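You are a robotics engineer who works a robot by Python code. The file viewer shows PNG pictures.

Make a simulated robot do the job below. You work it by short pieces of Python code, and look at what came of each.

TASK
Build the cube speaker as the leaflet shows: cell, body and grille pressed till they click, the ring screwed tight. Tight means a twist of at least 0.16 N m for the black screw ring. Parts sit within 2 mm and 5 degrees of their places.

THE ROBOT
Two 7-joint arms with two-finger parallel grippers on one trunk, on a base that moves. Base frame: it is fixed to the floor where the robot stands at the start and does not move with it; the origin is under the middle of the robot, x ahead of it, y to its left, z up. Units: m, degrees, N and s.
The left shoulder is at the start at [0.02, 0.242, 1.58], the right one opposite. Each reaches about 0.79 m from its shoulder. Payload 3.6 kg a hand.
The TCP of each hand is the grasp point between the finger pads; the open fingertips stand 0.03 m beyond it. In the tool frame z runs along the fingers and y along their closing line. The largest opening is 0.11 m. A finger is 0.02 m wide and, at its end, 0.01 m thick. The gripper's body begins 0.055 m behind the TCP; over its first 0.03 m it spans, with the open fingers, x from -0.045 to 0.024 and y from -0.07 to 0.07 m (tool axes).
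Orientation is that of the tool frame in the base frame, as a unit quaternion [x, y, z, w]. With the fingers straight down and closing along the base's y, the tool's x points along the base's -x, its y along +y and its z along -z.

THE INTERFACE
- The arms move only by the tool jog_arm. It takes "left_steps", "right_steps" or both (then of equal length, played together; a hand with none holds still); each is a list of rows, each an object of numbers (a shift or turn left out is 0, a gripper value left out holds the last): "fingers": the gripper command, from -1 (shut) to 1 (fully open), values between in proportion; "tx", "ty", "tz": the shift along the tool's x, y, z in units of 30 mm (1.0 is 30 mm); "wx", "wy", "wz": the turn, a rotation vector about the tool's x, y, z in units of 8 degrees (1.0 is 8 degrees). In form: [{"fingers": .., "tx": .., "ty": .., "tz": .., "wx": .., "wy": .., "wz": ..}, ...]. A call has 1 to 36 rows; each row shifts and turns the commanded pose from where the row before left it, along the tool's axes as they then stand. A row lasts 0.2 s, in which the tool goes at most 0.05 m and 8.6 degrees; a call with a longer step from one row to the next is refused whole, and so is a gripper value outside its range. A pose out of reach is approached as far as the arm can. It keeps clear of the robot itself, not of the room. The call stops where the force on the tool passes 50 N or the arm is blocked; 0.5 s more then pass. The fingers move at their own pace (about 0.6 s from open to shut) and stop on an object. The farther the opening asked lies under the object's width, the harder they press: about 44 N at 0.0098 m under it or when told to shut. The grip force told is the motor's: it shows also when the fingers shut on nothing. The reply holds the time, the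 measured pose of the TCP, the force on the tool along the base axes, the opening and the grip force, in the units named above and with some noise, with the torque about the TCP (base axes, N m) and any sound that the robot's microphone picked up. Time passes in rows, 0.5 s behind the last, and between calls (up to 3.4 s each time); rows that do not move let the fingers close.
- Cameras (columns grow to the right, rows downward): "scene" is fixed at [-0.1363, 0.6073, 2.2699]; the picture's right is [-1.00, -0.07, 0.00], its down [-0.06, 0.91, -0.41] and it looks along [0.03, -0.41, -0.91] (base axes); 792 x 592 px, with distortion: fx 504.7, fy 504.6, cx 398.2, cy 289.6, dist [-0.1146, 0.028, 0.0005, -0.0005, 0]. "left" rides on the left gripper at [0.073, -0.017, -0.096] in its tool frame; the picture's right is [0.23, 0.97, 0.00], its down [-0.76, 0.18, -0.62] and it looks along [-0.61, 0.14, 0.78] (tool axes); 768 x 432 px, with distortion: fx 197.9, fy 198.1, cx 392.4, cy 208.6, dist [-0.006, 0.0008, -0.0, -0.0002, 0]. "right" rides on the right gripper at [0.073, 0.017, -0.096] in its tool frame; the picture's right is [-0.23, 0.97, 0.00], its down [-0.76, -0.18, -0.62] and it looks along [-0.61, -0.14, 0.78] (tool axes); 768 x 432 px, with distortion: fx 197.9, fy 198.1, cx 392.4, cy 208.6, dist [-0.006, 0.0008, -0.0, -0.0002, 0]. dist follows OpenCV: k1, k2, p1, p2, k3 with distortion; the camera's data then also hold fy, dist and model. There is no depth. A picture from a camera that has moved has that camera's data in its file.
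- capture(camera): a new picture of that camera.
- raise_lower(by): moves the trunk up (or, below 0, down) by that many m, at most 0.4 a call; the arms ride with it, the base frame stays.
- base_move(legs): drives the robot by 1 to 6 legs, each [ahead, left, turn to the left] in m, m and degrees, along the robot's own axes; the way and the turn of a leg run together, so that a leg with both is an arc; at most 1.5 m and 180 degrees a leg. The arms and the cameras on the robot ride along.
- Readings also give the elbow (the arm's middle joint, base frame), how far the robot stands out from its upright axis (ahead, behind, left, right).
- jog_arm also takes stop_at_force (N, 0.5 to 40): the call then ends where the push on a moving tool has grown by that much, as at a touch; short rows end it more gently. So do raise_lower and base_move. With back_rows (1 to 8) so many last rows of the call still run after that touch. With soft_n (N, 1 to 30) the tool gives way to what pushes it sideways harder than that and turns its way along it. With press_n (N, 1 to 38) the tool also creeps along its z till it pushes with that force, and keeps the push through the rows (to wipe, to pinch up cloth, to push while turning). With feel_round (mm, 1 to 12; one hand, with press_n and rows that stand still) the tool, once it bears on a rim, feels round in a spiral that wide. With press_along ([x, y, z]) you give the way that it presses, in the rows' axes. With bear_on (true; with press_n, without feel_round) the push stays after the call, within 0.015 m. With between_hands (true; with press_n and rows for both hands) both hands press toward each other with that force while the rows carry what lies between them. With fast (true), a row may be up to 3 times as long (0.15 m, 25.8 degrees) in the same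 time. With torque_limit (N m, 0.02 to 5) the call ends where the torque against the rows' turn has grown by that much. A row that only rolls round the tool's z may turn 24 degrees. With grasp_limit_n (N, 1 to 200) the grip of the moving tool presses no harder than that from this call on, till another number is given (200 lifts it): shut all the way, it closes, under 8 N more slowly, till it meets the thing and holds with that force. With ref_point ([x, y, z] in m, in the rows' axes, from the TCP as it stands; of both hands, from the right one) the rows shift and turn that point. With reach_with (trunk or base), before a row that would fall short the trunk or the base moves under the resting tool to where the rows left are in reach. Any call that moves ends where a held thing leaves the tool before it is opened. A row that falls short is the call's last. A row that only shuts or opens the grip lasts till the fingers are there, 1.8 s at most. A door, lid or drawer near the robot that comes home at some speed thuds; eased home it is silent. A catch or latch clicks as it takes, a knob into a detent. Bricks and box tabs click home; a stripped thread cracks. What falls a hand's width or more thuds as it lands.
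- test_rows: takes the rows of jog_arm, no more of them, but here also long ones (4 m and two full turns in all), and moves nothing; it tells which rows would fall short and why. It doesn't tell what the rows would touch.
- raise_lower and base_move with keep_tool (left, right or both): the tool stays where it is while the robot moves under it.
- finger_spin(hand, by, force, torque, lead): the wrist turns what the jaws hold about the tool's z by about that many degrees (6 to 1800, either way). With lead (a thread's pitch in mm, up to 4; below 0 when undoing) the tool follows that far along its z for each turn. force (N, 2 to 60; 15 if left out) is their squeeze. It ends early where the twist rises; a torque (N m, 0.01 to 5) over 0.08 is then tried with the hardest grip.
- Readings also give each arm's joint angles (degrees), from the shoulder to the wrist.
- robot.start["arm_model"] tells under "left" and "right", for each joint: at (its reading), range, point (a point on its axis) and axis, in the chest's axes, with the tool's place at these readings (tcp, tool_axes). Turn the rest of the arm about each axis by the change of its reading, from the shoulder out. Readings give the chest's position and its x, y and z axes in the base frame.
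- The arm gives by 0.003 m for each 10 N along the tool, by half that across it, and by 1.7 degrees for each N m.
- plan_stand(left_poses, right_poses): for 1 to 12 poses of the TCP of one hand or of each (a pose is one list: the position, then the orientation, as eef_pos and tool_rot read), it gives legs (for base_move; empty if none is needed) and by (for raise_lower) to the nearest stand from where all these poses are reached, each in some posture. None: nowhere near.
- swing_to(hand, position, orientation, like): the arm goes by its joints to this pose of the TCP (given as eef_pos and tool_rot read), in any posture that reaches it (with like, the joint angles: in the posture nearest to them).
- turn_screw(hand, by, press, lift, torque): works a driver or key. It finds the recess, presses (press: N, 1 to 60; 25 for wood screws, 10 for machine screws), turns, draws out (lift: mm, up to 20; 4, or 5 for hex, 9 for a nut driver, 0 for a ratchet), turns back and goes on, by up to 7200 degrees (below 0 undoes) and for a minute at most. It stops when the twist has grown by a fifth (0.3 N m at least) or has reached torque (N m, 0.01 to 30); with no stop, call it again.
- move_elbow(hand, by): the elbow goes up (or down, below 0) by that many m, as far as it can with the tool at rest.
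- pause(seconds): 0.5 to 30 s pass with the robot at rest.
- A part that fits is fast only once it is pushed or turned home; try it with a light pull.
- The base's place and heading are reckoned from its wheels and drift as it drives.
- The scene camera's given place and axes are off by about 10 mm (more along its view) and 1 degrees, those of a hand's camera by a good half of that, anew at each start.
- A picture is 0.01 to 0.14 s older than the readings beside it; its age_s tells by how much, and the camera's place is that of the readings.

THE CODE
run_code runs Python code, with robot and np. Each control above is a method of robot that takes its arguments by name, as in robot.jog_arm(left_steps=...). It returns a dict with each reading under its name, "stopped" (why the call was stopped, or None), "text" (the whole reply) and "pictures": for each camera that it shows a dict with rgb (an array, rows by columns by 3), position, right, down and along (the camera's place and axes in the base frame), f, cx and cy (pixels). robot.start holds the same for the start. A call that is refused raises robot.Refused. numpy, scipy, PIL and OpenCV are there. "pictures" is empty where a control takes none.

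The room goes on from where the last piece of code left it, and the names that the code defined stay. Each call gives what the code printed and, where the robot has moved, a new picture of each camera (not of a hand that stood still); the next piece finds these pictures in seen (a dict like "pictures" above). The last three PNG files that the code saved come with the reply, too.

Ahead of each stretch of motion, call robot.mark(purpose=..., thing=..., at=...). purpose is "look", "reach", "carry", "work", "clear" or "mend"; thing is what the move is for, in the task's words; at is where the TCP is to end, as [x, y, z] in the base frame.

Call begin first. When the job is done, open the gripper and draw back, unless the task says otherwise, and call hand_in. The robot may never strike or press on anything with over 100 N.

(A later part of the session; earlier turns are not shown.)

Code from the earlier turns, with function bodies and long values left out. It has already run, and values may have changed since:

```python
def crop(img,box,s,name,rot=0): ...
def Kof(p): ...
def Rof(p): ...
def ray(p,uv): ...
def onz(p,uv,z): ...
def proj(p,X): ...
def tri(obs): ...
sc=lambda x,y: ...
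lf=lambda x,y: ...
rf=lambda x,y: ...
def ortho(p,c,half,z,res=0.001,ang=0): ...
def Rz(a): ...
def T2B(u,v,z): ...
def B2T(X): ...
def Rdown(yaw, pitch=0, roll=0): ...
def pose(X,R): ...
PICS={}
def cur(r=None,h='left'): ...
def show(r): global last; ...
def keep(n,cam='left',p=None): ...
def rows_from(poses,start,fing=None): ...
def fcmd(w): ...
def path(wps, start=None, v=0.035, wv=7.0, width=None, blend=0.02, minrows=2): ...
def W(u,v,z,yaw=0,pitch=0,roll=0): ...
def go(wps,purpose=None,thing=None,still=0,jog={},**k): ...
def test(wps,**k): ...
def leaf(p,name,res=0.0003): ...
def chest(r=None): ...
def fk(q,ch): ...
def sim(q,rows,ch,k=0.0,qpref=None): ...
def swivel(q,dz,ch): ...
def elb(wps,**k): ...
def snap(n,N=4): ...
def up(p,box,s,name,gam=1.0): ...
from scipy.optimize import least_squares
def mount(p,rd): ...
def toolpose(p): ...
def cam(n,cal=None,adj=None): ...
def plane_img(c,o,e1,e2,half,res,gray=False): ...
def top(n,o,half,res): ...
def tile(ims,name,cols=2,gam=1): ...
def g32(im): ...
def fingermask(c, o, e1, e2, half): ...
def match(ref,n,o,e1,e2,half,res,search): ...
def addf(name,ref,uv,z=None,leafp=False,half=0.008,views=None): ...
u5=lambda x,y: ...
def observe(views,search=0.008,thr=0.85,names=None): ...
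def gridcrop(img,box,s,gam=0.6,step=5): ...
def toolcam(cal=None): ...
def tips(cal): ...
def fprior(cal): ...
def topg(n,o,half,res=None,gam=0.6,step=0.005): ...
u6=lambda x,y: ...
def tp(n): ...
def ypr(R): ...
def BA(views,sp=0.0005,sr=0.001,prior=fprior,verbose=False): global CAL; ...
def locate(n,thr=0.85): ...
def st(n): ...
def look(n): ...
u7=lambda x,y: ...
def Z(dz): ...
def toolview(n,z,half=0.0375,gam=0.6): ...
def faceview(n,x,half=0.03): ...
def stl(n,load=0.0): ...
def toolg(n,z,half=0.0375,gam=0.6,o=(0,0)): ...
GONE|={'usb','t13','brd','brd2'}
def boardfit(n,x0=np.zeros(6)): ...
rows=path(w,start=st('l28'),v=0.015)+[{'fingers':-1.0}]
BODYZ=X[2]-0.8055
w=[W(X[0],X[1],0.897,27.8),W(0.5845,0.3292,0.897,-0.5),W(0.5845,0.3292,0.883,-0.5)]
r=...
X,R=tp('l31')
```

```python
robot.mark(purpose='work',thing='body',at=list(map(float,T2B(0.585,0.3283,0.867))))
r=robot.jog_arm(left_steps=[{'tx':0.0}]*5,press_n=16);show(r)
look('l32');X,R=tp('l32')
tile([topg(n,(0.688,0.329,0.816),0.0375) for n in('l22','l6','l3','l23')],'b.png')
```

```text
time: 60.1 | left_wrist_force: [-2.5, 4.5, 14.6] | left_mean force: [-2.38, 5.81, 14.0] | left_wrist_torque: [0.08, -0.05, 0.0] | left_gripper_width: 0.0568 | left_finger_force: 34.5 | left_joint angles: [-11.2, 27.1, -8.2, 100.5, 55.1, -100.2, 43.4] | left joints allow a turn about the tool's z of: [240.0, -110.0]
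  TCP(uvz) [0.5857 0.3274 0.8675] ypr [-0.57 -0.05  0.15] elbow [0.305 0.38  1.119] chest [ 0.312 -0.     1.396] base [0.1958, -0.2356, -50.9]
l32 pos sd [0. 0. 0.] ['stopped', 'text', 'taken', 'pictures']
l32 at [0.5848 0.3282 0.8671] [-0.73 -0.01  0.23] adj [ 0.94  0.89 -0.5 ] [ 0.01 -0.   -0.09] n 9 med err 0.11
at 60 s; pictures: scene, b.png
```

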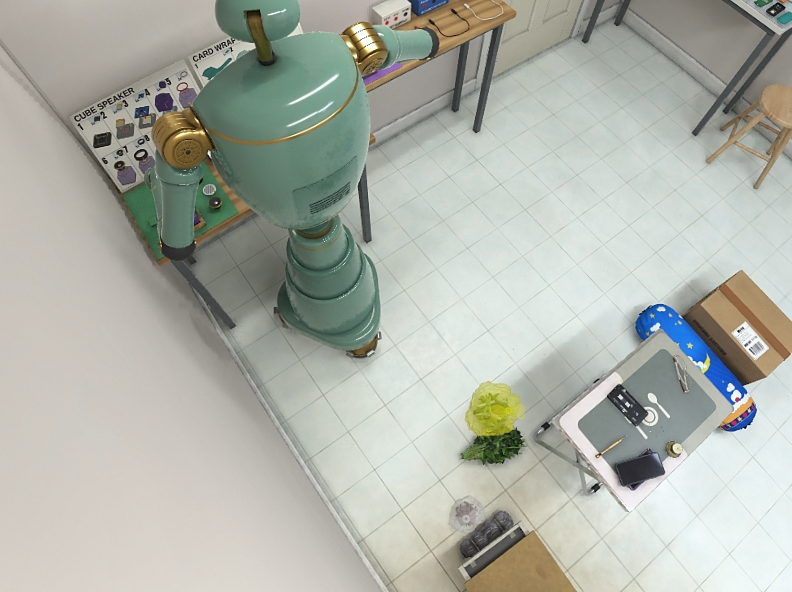

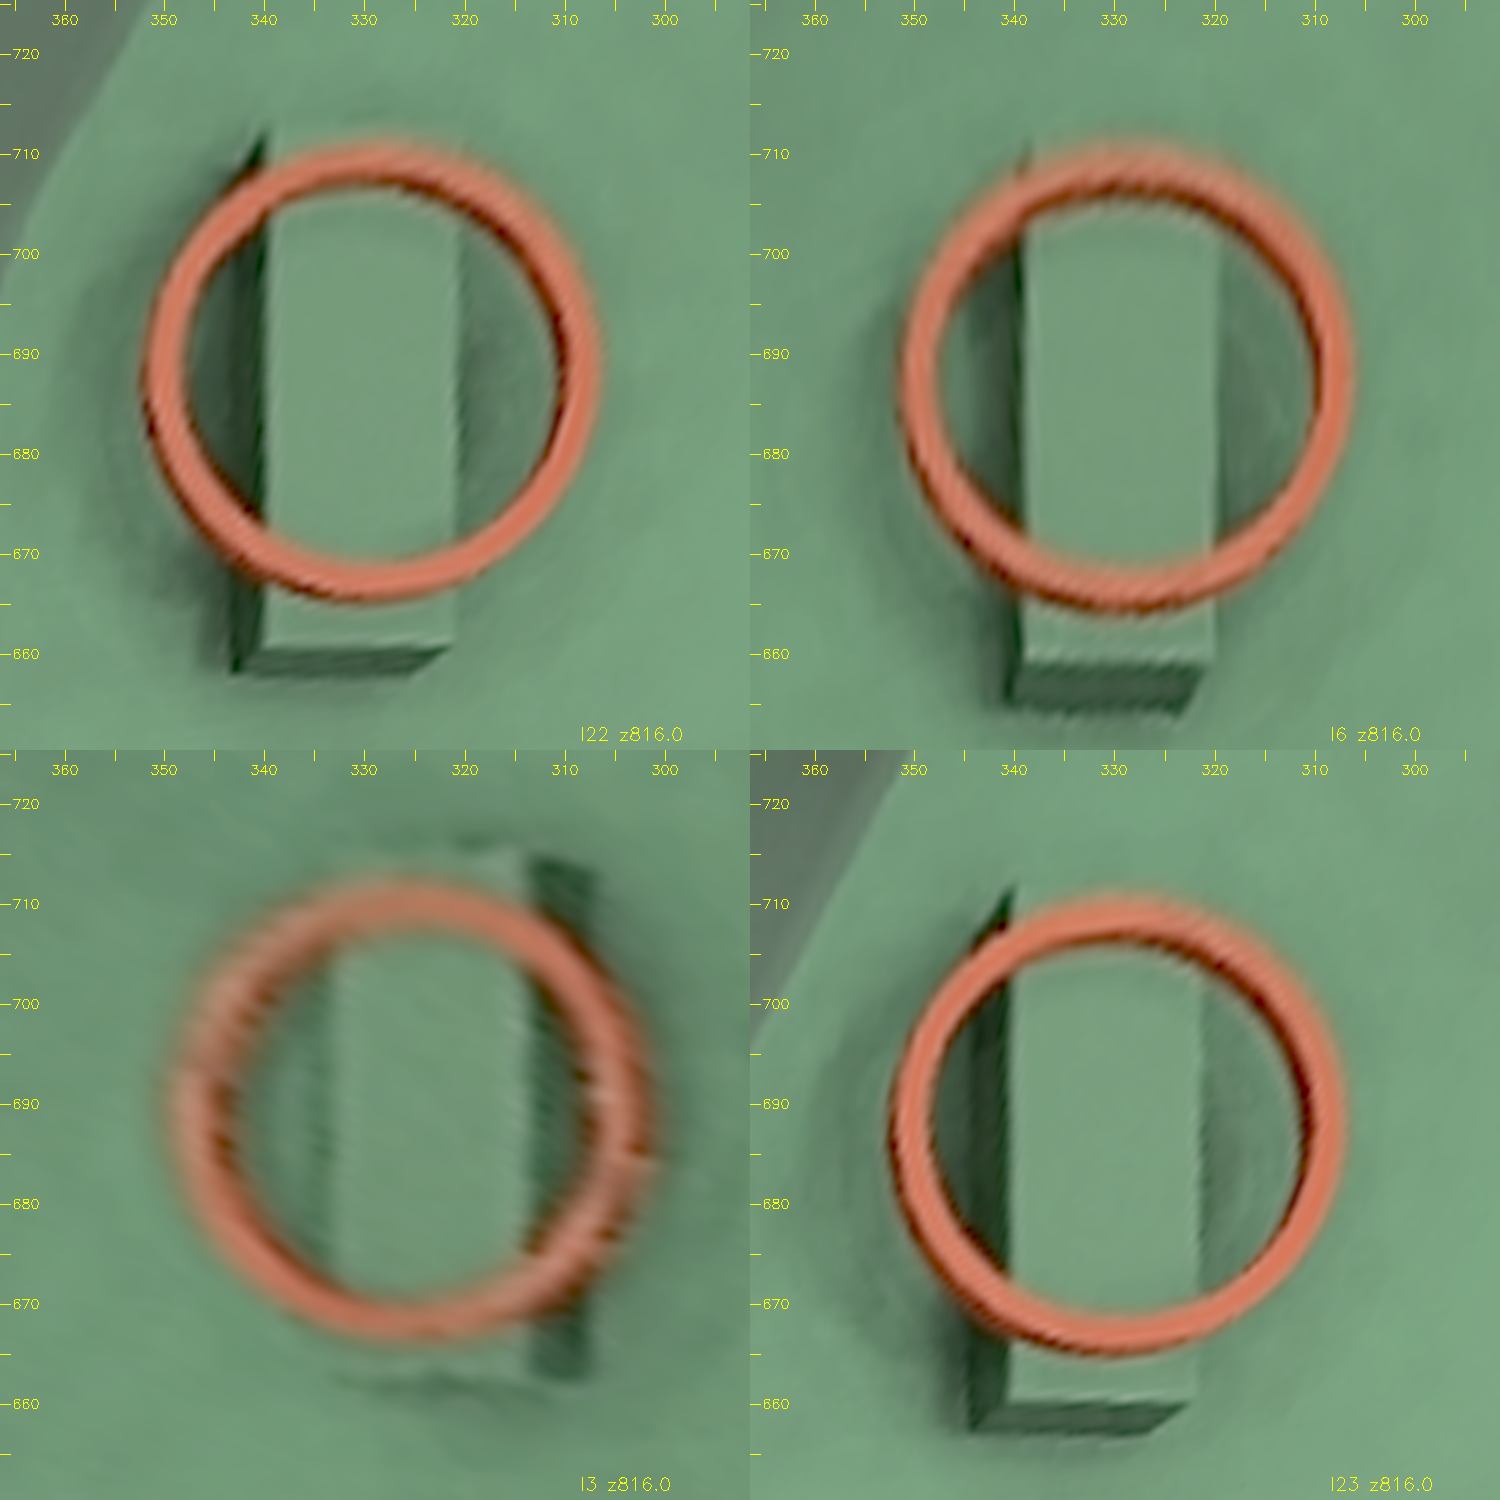

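```python
robot.mark(purpose='clear',thing='body',at=list(map(float,T2B(0.585,0.3283,0.868))))
r=robot.jog_arm(left_steps=[Z(-0.0055),{'fingers':fcmd(0.072)}],grasp_limit_n=200);show(r)
look('l33')
X,R=tp('l33')
w=[W(X[0],X[1],0.912,-0.5),W(0.6896,0.328,0.912,0),W(0.6896,0.328,0.858,0)]
rows=path(w,start=st('l33'),v=0.03,blend=0.014)
for d in rows[4:]: d['fingers']=fcmd(0.058)
robot.mark(purpose='reach',thing='gasket',at=list(map(float,w[-1][0])))
r=robot.jog_arm(left_steps=rows);show(r)
look('l34')
tile([topg('l33',(0.585,0.329,0.868),0.0375),topg('l34',(0.585,0.329,0.868),0.0375),topg('l34',(0.689,0.329,0.814),0.0375),topg('l22',(0.689,0.329,0.814),0.0375)],'b.png')
```

```text
time: 60.7 | left_wrist_force: [0.6, 0.4, -0.3] | left_wrist_torque: [0.01, 0.01, -0.01] | left_gripper_width: 0.0719 | left_finger_force: 0.1 | left_joint angles: [-11.0, 27.1, -8.3, 100.5, 55.2, -100.6, 43.7] | left joints allow a turn about the tool's z of: [240.0, -110.0]
  TCP(uvz) [0.5867 0.3275 0.8675] ypr [-0.57  0.1   0.21] elbow [0.309 0.379 1.114] chest [ 0.314 -0.     1.397] base [0.1958, -0.2357, -51.0]
l33 pos sd [0. 0. 0.] ['stopped', 'text', 'taken', 'pictures']
l33 at [0.5865 0.3277 0.867 ] [-0.73  0.12  0.24] adj [ 1.2  -0.88 -0.84] [-0.02 -0.01  0.03] n 8 med err 0.15
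time: 62.8 | left_wrist_force: [0.4, -0.3, 0.3] | left_wrist_torque: [-0.04, 0.02, 0.0] | left_gripper_width: 0.0577 | left_finger_force: 0.0 | left_joint angles: [9.6, 23.6, -13.6, 78.4, 55.5, -98.8, 38.7] | left joints allow a turn about the tool's z of: [220.0, -160.0]
  TCP(uvz) [0.6895 0.3287 0.8584] ypr [-0.06  0.26 -0.25] elbow [0.411 0.36  1.113] chest [ 0.313 -0.     1.397] base [0.1958, -0.2356, -50.9]
l34 pos sd [0. 0. 0.] ['stopped', 'text', 'taken', 'pictures']
l34 at [0.6886 0.3287 0.8589] [-0.17  0.24 -0.22] adj [-0.37  0.13  0.23] [-0.  0. -0.] n 3 med err 0.7
at 63 s; pictures: scene, left, b.png
```

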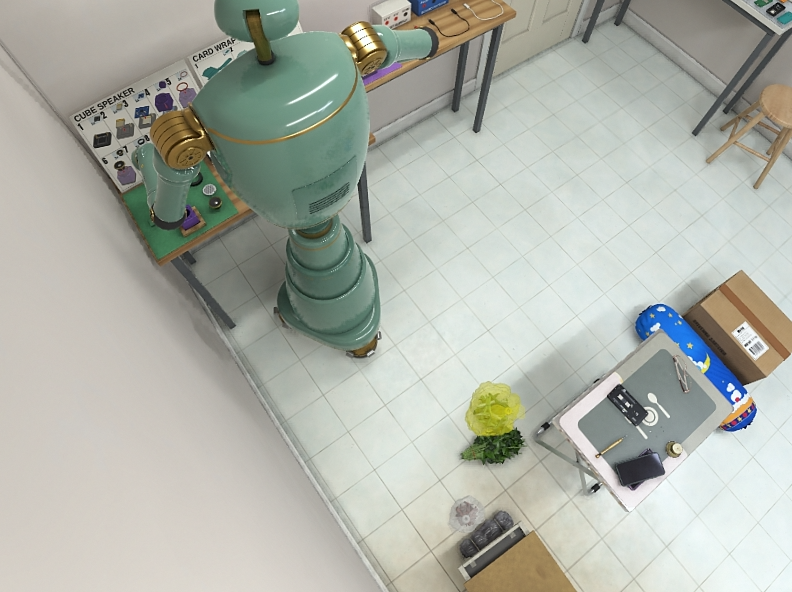

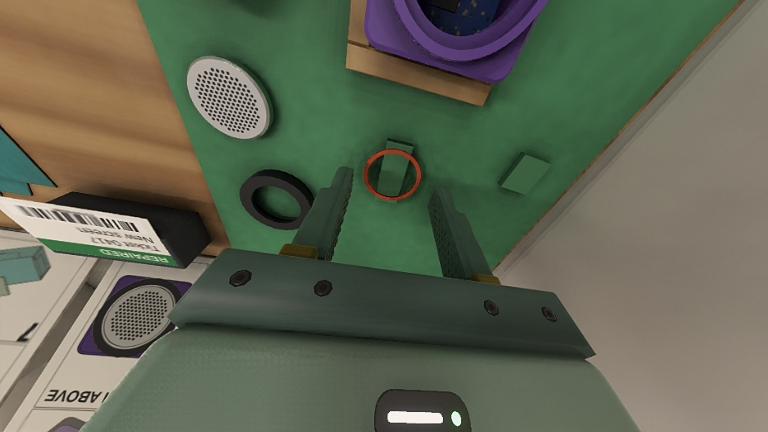

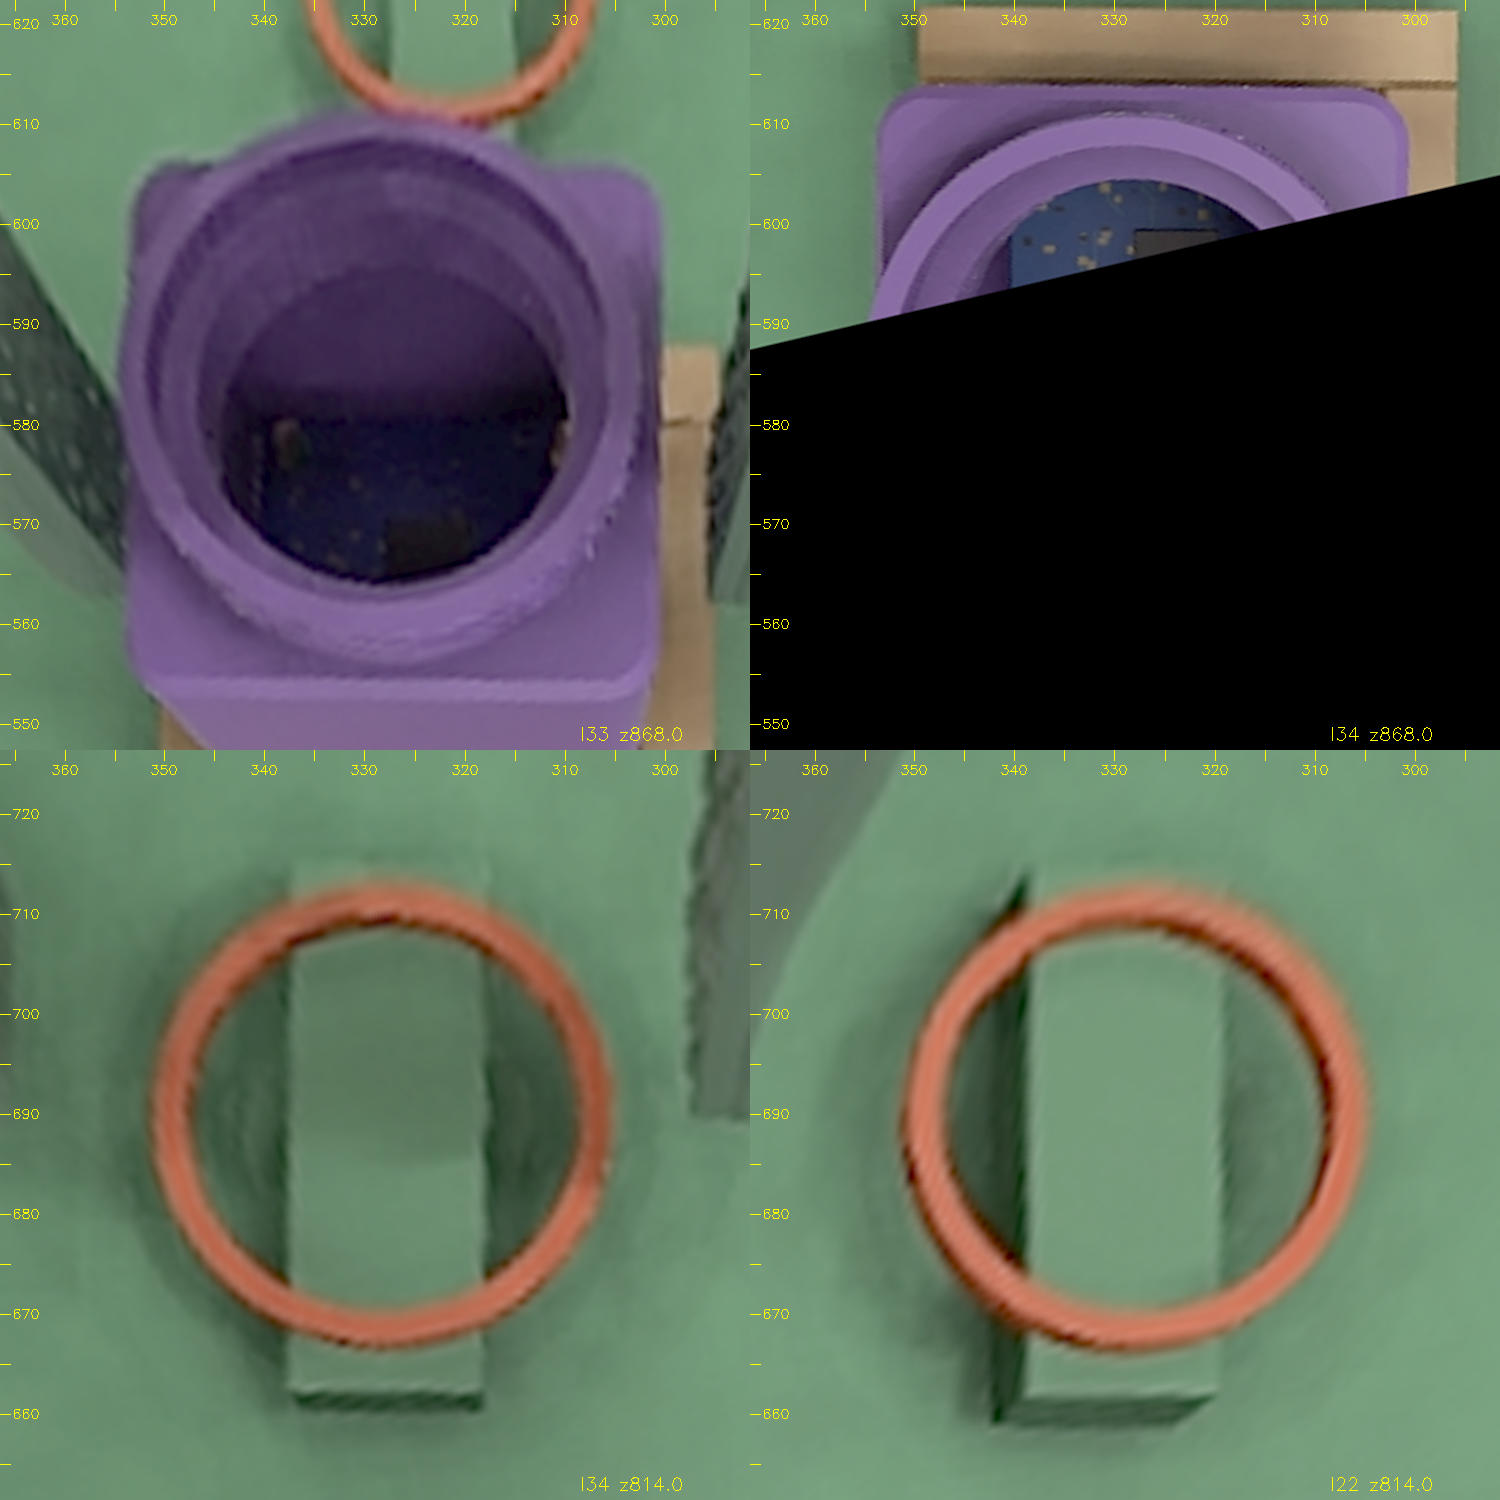

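```python
from scipy.ndimage import map_coordinates, gaussian_filter1d
def circ(c,ctr,rad,chan,sign,ang=(0,360),win=0.0015,n=72,zs=1,verbose=True,fixr=None):
    # edge on the plane z=ctr[2] of the camera's frame; sign +1: channel rises outward
    img=chan(c['rgb'].astype(np.float32));ctr=np.array(ctr,float)
    angs=np.radians(np.concatenate([np.arange(a,b,360/n) for a,b in np.array(ang).reshape(-1,2)]))
    for it in range(2):
        rs=rad+np.arange(-win,win+1e-9,0.0001);pts=[];wt=[]
        for a in angs:
            d=np.array([np.cos(a),np.sin(a),0]);t=np.array([-d[1],d[0],0])
            pr=np.mean([map_coordinates(img,proj(c,ctr+rs[:,None]*d+k*t)[:,::-1].T,order=3,mode='nearest') for k in(-0.0006,0,0.0006)],0)
            g=sign*gaussian_filter1d(pr,2,order=1,mode='nearest');i=np.argmax(g)
            if 0<i<len(rs)-1: pts.append(ctr[:2]+rs[i]*d[:2]);wt.append(g[i])
        pts=np.array(pts)
        s=least_squares(lambda x:(np.linalg.norm(pts-x[:2],axis=1)-(fixr or x[2]))/0.0002,[ctr[0],ctr[1],rad],loss='cauchy',x_scale=1e-3)
        ctr[:2]=s.x[:2];rad=fixr or s.x[2]
    if verbose: print('circle',(ctr*1000).round(2),'r',round(rad*1000,2),'n',len(pts),'med',round(float(np.median(np.abs(s.fun))*0.2),2))
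    return ctr,rad
RED=lambda im:im[...,0]-0.6*im[...,1]
for n in('l34','l22','l6'):
    circ(cam(n),(0.6898,0.3283,0.813),0.023,RED,-1);circ(cam(n),(0.6898,0.3283,0.813),0.0193,RED,1)
g,_=circ(cam('l34'),(0.6898,0.3283,0.813),0.023,RED,-1)
r=go([W(g[0],g[1],0.8385,0)],'reach','gasket',start=st('l34'),v=0.012)
look('l35')
def tc(n): 
    c=toolcam();c['rgb']=PICS[n]['rgb'];return c
for z in(0.024,0.0255,0.027): circ(tc('l35'),(0,0,z),0.023,RED,-1);circ(tc('l35'),(0,0,z),0.0193,RED,1)
tile([toolg('l35',0.0255)],'b.png',1)
```

```text
circle [690.72 328.23 813.  ] r 23.12 n 72 med 0.06
circle [690.62 328.24 813.  ] r 19.92 n 72 med 0.05
circle [690.73 327.05 813.  ] r 23.02 n 72 med 0.08
circle [690.65 327.08 813.  ] r 19.83 n 72 med 0.06
circle [691.24 327.4  813.  ] r 23.1 n 72 med 0.15
circle [691.1  327.42 813.  ] r 19.79 n 72 med 0.08
circle [690.72 328.23 813.  ] r 23.12 n 72 med 0.06
time: 63.7 | left_wrist_force: [-0.1, 0.1, -0.8] | left_wrist_torque: [0.01, 0.02, 0.0] | left_gripper_width: 0.0577 | left_finger_force: 0.0 | left_joint angles: [11.0, 22.6, -14.9, 72.8, 52.3, -93.1, 35.9] | left joints allow a turn about the tool's z of: [220.0, -170.0]
  TCP(uvz) [0.6923 0.3279 0.8374] ypr [ 0.35 -0.16  0.2 ] elbow [0.417 0.351 1.114] chest [ 0.314 -0.     1.397] base [0.1958, -0.2356, -50.9]
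l35 pos sd [0. 0. 0.] ['stopped', 'text', 'taken', 'pictures']
l35 at [0.691  0.3289 0.8384] [ 0.3  -0.03  0.25] adj [ 0.02 -0.16  0.28] [ 0.03  0.02 -0.07] n 4 med err 0.41
circle [ 1.2  -0.97 24.  ] r 22.78 n 72 med 0.07
circle [ 1.28 -0.97 24.  ] r 19.66 n 72 med 0.06
circle [ 0.27 -0.76 25.5 ] r 23.06 n 72 med 0.09
circle [ 0.35 -0.76 25.5 ] r 19.91 n 72 med 0.07
circle [-0.67 -0.55 27.  ] r 23.35 n 72 med 0.08
circle [-0.58 -0.56 27.  ] r 20.15 n 72 med 0.07
at 64 s; pictures: scene, left, b.png
```

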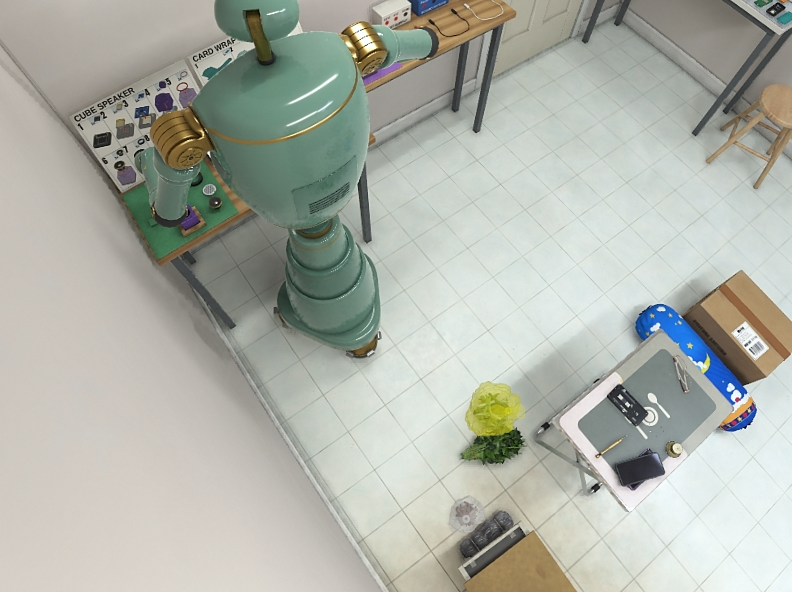

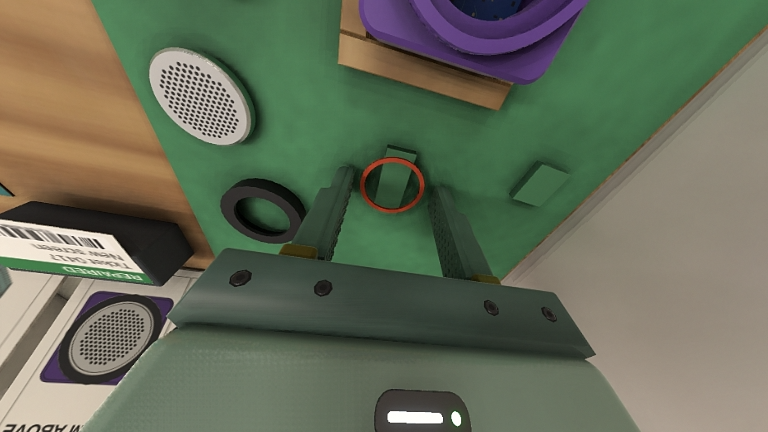

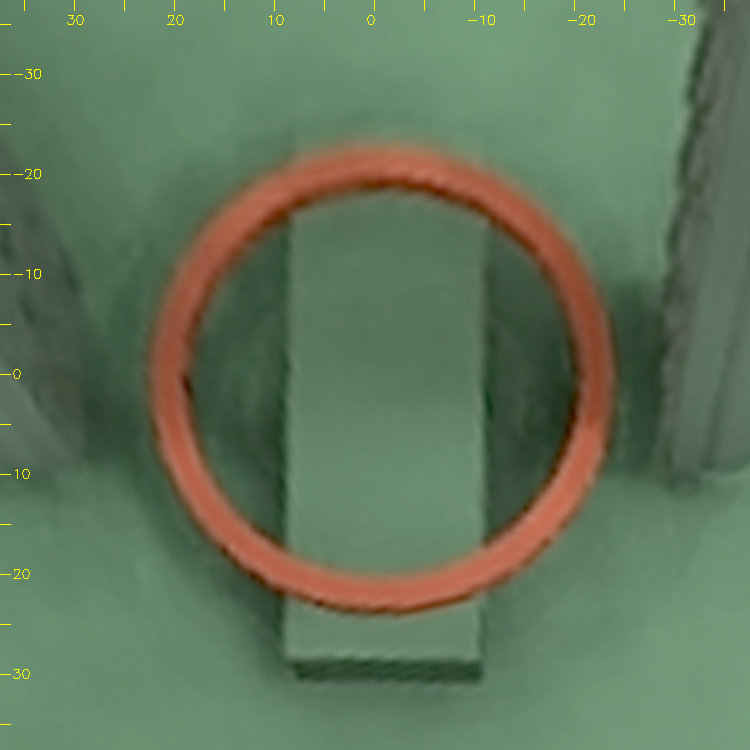

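```python
r=robot.jog_arm(left_steps=[{'tz':0.0004/0.03,'ty':-0.0005/0.03},{'fingers':-1.0}],grasp_limit_n=7);show(r)
look('l36')
for z in(0.0225,0.024,0.0255): circ(tc('l36'),(0,0,z),0.023,RED,-1);circ(tc('l36'),(0,0,z),0.0193,RED,1)
tile([toolg('l35',0.0245),toolg('l36',0.024)],'b.png')
```

```text
time: 65.3 | left_wrist_force: [0.0, -0.8, 0.1] | left_wrist_torque: [0.01, -0.02, -0.01] | left_gripper_width: 0.0449 | left_finger_force: 5.0 | left_joint angles: [11.0, 22.5, -14.9, 72.9, 52.2, -93.2, 36.1] | left joints allow a turn about the tool's z of: [220.0, -170.0]
  TCP(uvz) [0.6917 0.3287 0.8368] ypr [ 0.35 -0.16  0.2 ] elbow [0.414 0.353 1.115] chest [ 0.313 -0.     1.397] base [0.1958, -0.2356, -50.9]
l36 pos sd [0. 0. 0.] ['stopped', 'text', 'taken', 'pictures']
l36 at [0.6913 0.3275 0.8384] [ 0.31 -0.07  0.3 ] adj [ 0.44 -0.27 -0.58] [ 0.08  0.03 -0.1 ] n 4 med err 0.39
circle [ 1.91  0.16 22.5 ] r 22.65 n 72 med 0.17
circle [ 2.03  0.18 22.5 ] r 19.51 n 72 med 0.15
circle [ 0.98  0.41 24.  ] r 22.92 n 72 med 0.16
circle [ 1.08  0.41 24.  ] r 19.77 n 72 med 0.15
circle [ 0.05  0.63 25.5 ] r 23.21 n 72 med 0.15
circle [ 0.16  0.65 25.5 ] r 20.02 n 72 med 0.15
at 65 s; pictures: scene, left, b.png
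```

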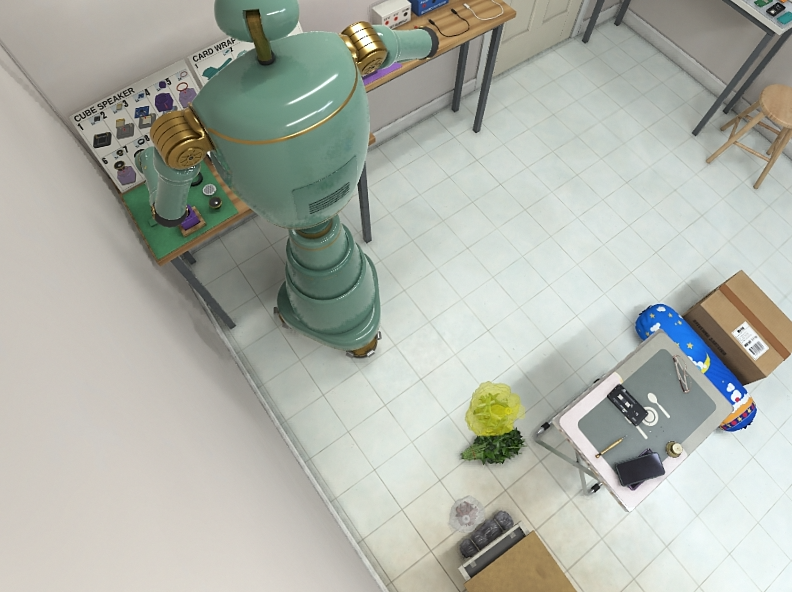

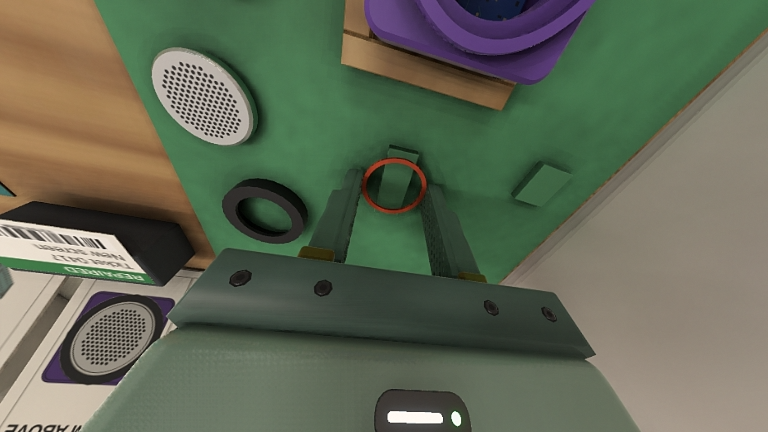

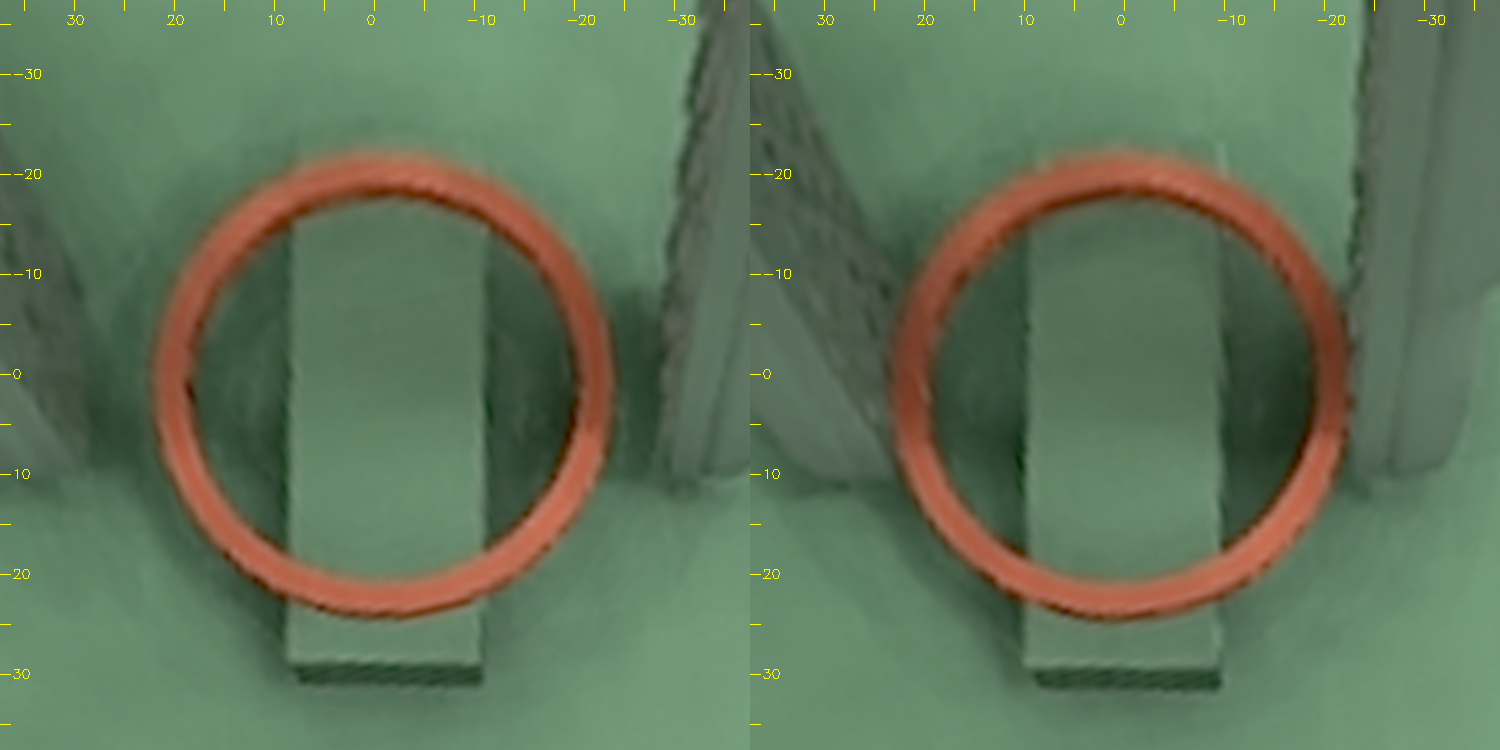

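```python
GONE|={'stand'}
X,R=tp('l36')
r=go([W(X[0],X[1],0.914,0.3),W(0.5864,0.328,0.914,0),W(0.5864,0.328,0.901,0)],'carry','gasket',start=st('l36'),v=0.025,blend=0.012)
look('l37');X,R=tp('l37')
circ(tc('l37'),(0.001,0,0.024),0.023,RED,-1);circ(tc('l37'),(0.001,0,0.024),0.0196,RED,1)
tile([toolg('l37',0.024),topg('l37',(0.585,0.329,0.868),0.0375)],'b.png')
```

```text
time: 67.5 | left_wrist_force: [-0.3, 0.2, -0.2] | left_wrist_torque: [0.01, 0.01, 0.02] | left_gripper_width: 0.0449 | left_finger_force: 4.8 | left_joint angles: [-12.3, 28.5, -6.2, 107.5, 60.3, -107.9, 48.9] | left joints allow a turn about the tool's z of: [240.0, -110.0]
  TCP(uvz) [0.5866 0.3272 0.9004] ypr [-0.05 -0.15 -0.06] elbow [0.301 0.388 1.123] chest [ 0.314 -0.     1.397] base [0.1958, -0.2356, -50.9]
l37 pos sd [0. 0. 0.] ['stopped', 'text', 'taken', 'pictures']
l37 at [0.585  0.3277 0.9005] [-0.22 -0.22 -0.06] adj [0.1  0.06 0.79] [ 0.03  0.01 -0.03] n 9 med err 0.12
circle [ 1.21  0.18 24.  ] r 23.2 n 72 med 0.19
circle [ 1.    0.45 24.  ] r 19.81 n 72 med 0.15
at 67 s; pictures: scene, left, b.png
```

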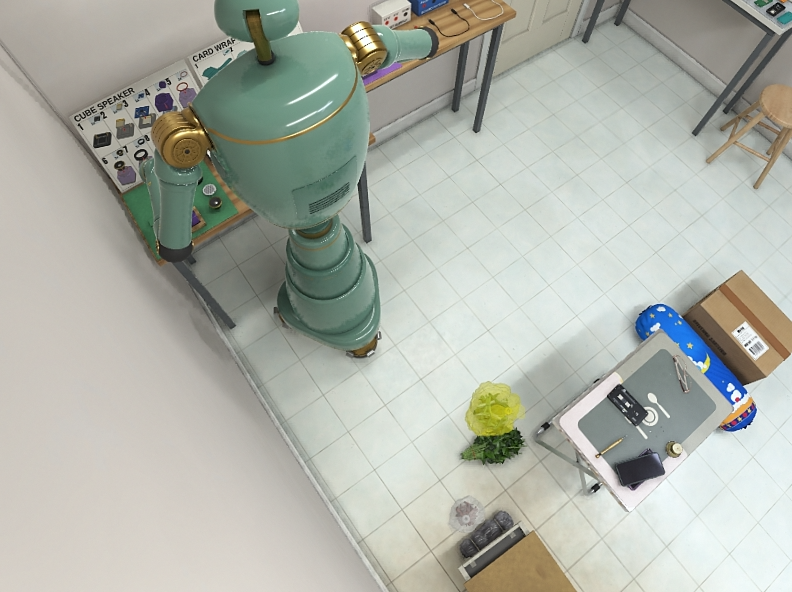

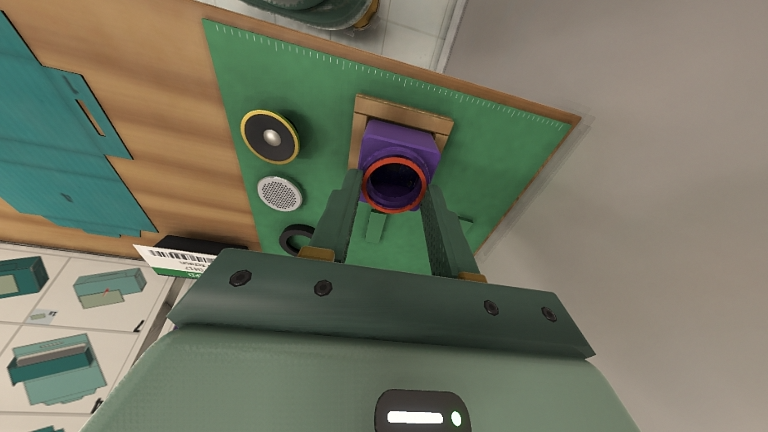

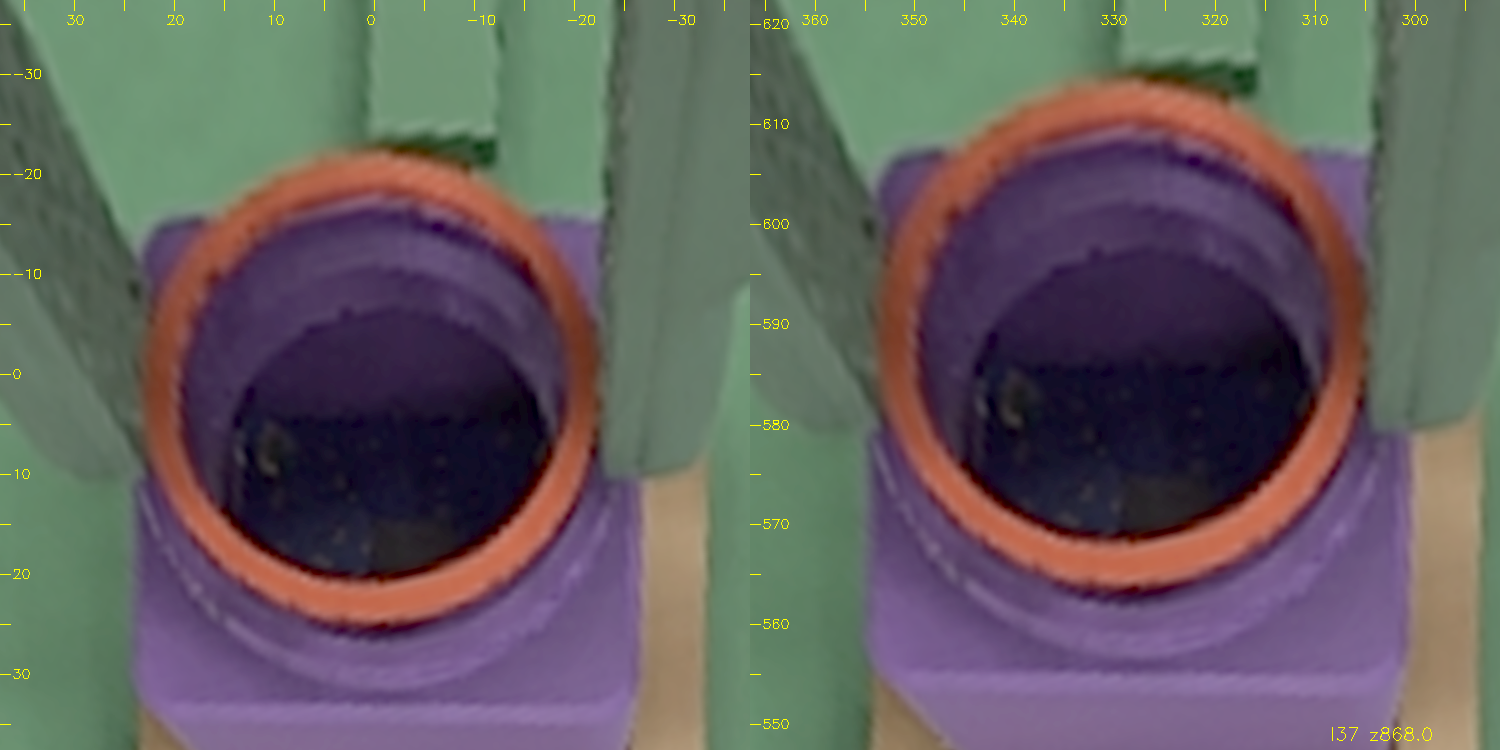

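```python
r=go([W(0.5863,0.3281,0.8968,-0.2,0.2)],'carry','gasket',start=st('l37'),v=0.002)
look('l38');X,R=tp('l38')
g1,_=circ(tc('l38'),(0.001,0,0.024),0.0196,RED,1);print('gasket',R@g1+X)
tile([toolg('l38',0.024),topg('l38',(0.585,0.329,0.868),0.0375),topg('l38',(0.585,0.329,0.8603),0.0375),topg('l33',(0.585,0.329,0.8603),0.0375)],'b.png')
```

```text
time: 68.4 | left_wrist_force: [0.9, -0.6, 0.6] | left_wrist_torque: [-0.02, -0.02, -0.02] | left_gripper_width: 0.0449 | left_finger_force: 4.8 | left_joint angles: [-11.7, 28.3, -6.4, 106.2, 59.8, -107.0, 48.1] | left joints allow a turn about the tool's z of: [240.0, -110.0]
  TCP(uvz) [0.5874 0.3286 0.8955] ypr [-0.05 -0.15 -0.06] elbow [0.304 0.386 1.122] chest [ 0.313 -0.     1.397] base [0.1958, -0.2356, -50.9]
l38 pos sd [0. 0. 0.] ['stopped', 'text', 'taken', 'pictures']
l38 at [0.5874 0.3289 0.8967] [-0.24 -0.06 -0.11] adj [ 0.41 -0.13  0.08] [0.01 0.   0.01] n 9 med err 0.06
circle [ 1.1   0.44 24.  ] r 19.72 n 72 med 0.16
gasket [0.5863 0.3293 0.8727]
at 68 s; pictures: scene, left, b.png
```

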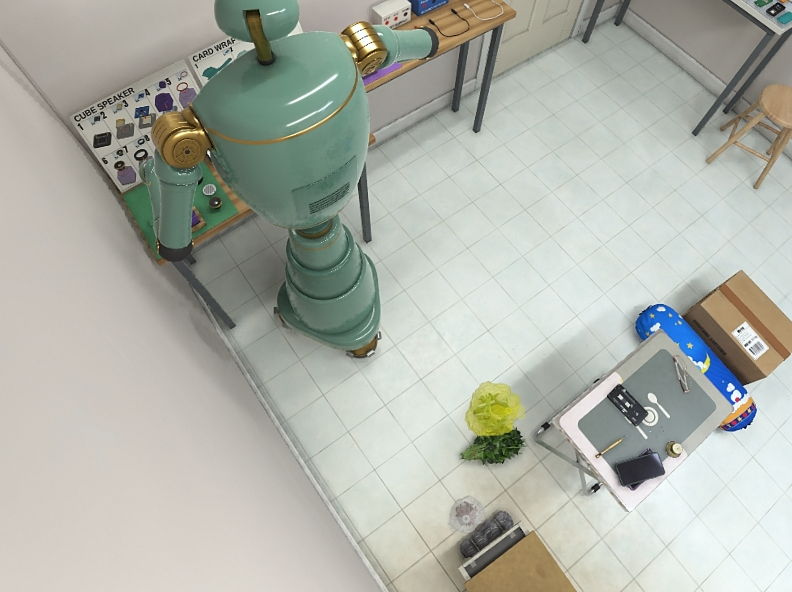

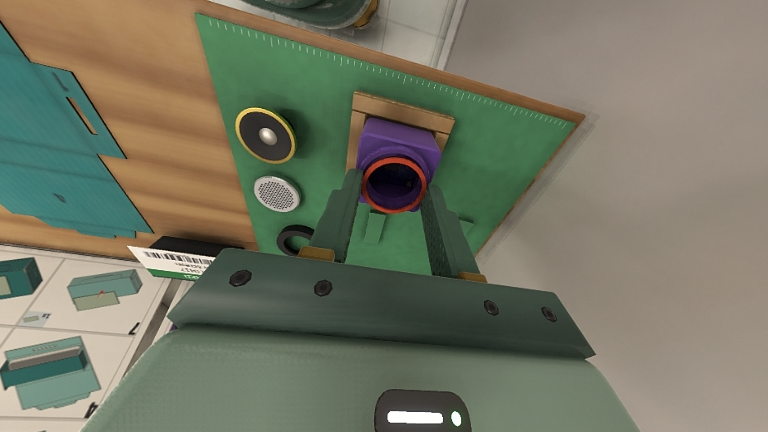

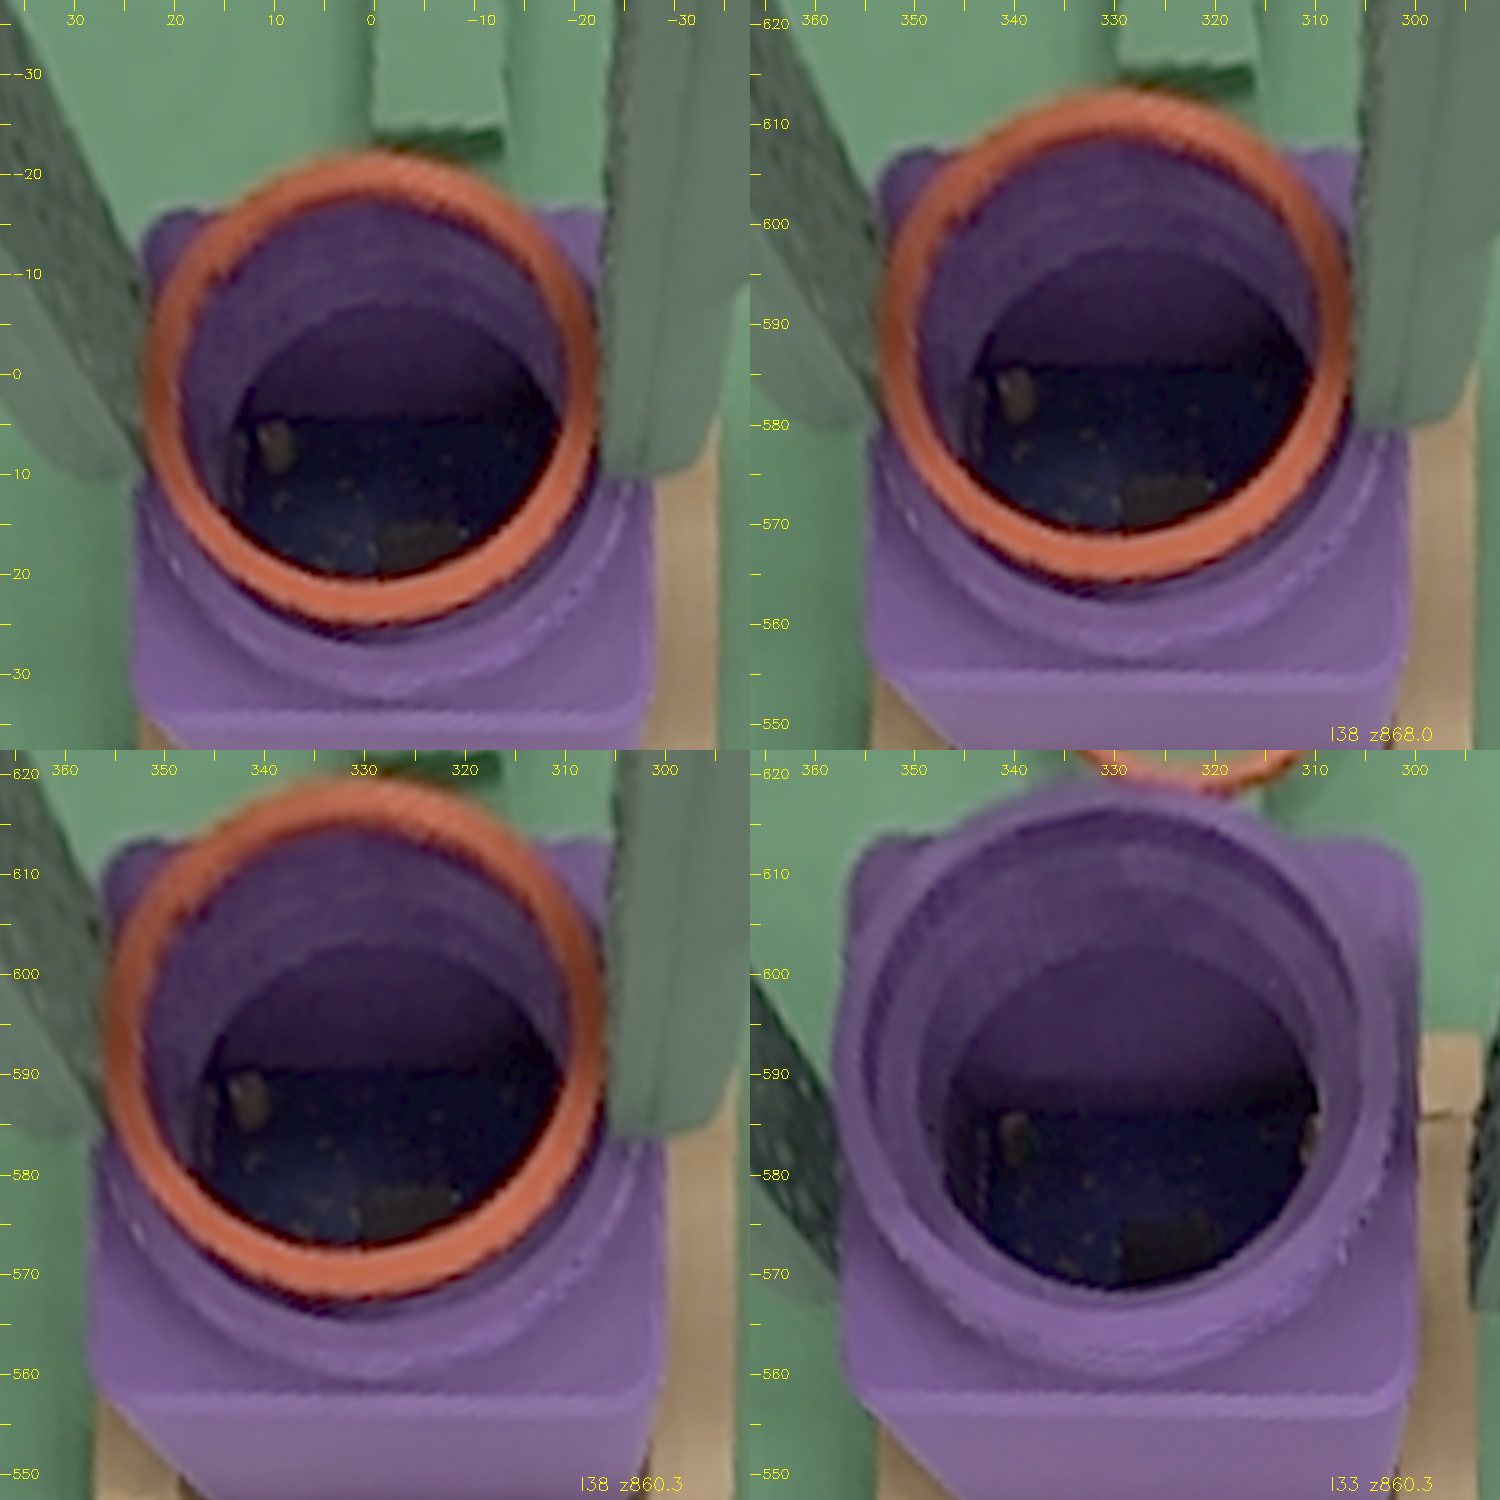

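```python
def nudge(du=0,dv=0,dz=0,n='',extra=[],**jog):
    R=cur()[1];t=R.T@T2B(du,dv,dz)/0.03
    r=robot.jog_arm(left_steps=[dict(tx=float(t[0]),ty=float(t[1]),tz=float(t[2]))]+extra,**jog);show(r);return r
robot.mark(purpose='carry',thing='gasket',at=list(map(float,T2B(0.5864,0.3282,0.8964))))
r=nudge(-0.0009,-0.0006,-0.0002)
look('l39');X,R=tp('l39')
g1,_=circ(tc('l39'),(0.001,0,0.024),0.0196,RED,1);print('gasket',R@g1+X)
```

```text
time: 68.6 | left_wrist_force: [-0.9, -0.1, 1.3] | left_wrist_torque: [0.0, 0.01, -0.02] | left_gripper_width: 0.0449 | left_finger_force: 5.1 | left_joint angles: [-11.7, 28.3, -6.5, 106.2, 59.8, -107.0, 48.1] | left joints allow a turn about the tool's z of: [240.0, -110.0]
  TCP(uvz) [0.5874 0.3286 0.8955] ypr [-0.05 -0.15 -0.06] elbow [0.304 0.386 1.122] chest [ 0.313 -0.     1.397] base [0.1958, -0.2356, -50.9]
l39 pos sd [0. 0. 0.] ['stopped', 'text', 'taken', 'pictures']
l39 at [0.5875 0.329  0.8963] [-0.24 -0.07 -0.1 ] adj [ 0.53 -0.03 -0.35] [0.02 0.   0.01] n 9 med err 0.08
circle [ 1.13  0.49 24.  ] r 19.71 n 72 med 0.11
gasket [0.5864 0.3295 0.8723]
at 69 s; pictures: scene
```

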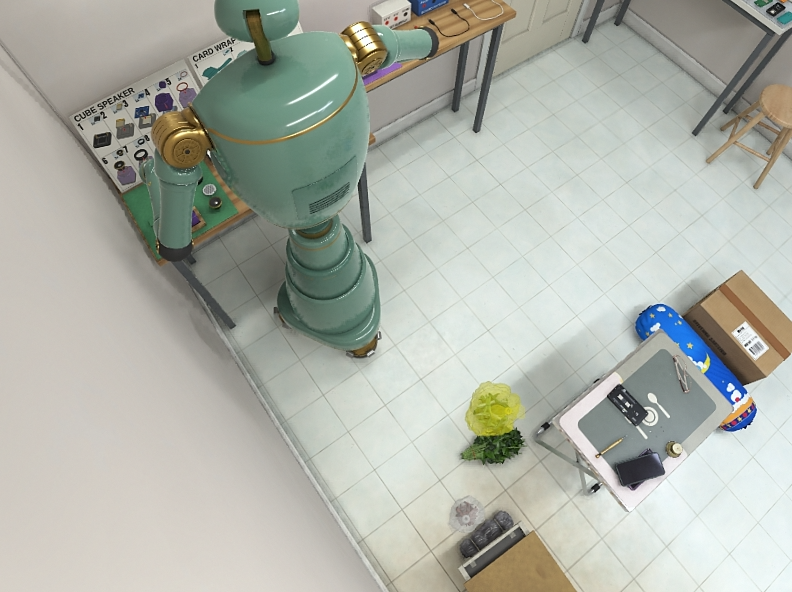

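```python
look('l40');X,R=tp('l40')
g1,_=circ(tc('l40'),(0.001,0,0.024),0.0196,RED,1);print('gasket',R@g1+X)
print(robot.capture(camera='left')['text'])
```

```text
l40 pos sd [0. 0. 0.] ['stopped', 'text', 'taken', 'pictures']
l40 at [0.5875 0.329  0.8963] [-0.24 -0.07 -0.1 ] adj [ 0.53 -0.03 -0.35] [0.02 0.   0.01] n 9 med err 0.08
circle [ 1.14  0.46 24.  ] r 19.7 n 72 med 0.13
gasket [0.5864 0.3294 0.8723]
taken
at 69 s; pictures: none, as the robot has not moved
```

```python
r=nudge(-0.0005,-0.0005,0.0002,extra=[{'tx':0.0}]*2)
look('l41');X,R=tp('l41')
g1,_=circ(tc('l41'),(0.001,0,0.024),0.0196,RED,1);print('gasket',R@g1+X)
```

```text
time: 69.3 | left_wrist_force: [1.0, -0.2, 0.5] | left_mean force: [0.9, 0.56, 1.3] | left_wrist_torque: [0.02, -0.02, 0.0] | left_gripper_width: 0.0449 | left_finger_force: 4.9 | left_joint angles: [-11.8, 28.3, -6.5, 106.3, 59.6, -107.0, 48.2] | left joints allow a turn about the tool's z of: [240.0, -110.0]
  TCP(uvz) [0.5875 0.328  0.8956] ypr [-0.05 -0.15 -0.06] elbow [0.306 0.389 1.122] chest [ 0.313 -0.     1.397] base [0.1958, -0.2356, -50.9]
l41 pos sd [0. 0. 0.] ['stopped', 'text', 'taken', 'pictures']
l41 at [0.5873 0.3283 0.8963] [-0.21 -0.06 -0.02] adj [-1.38 -0.03 -0.11] [ 0.02  0.01 -0.04] n 9 med err 0.09
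circle [ 1.12  0.43 24.  ] r 19.7 n 72 med 0.18
gasket [0.5862 0.3287 0.8723]
at 69 s; pictures: scene
```

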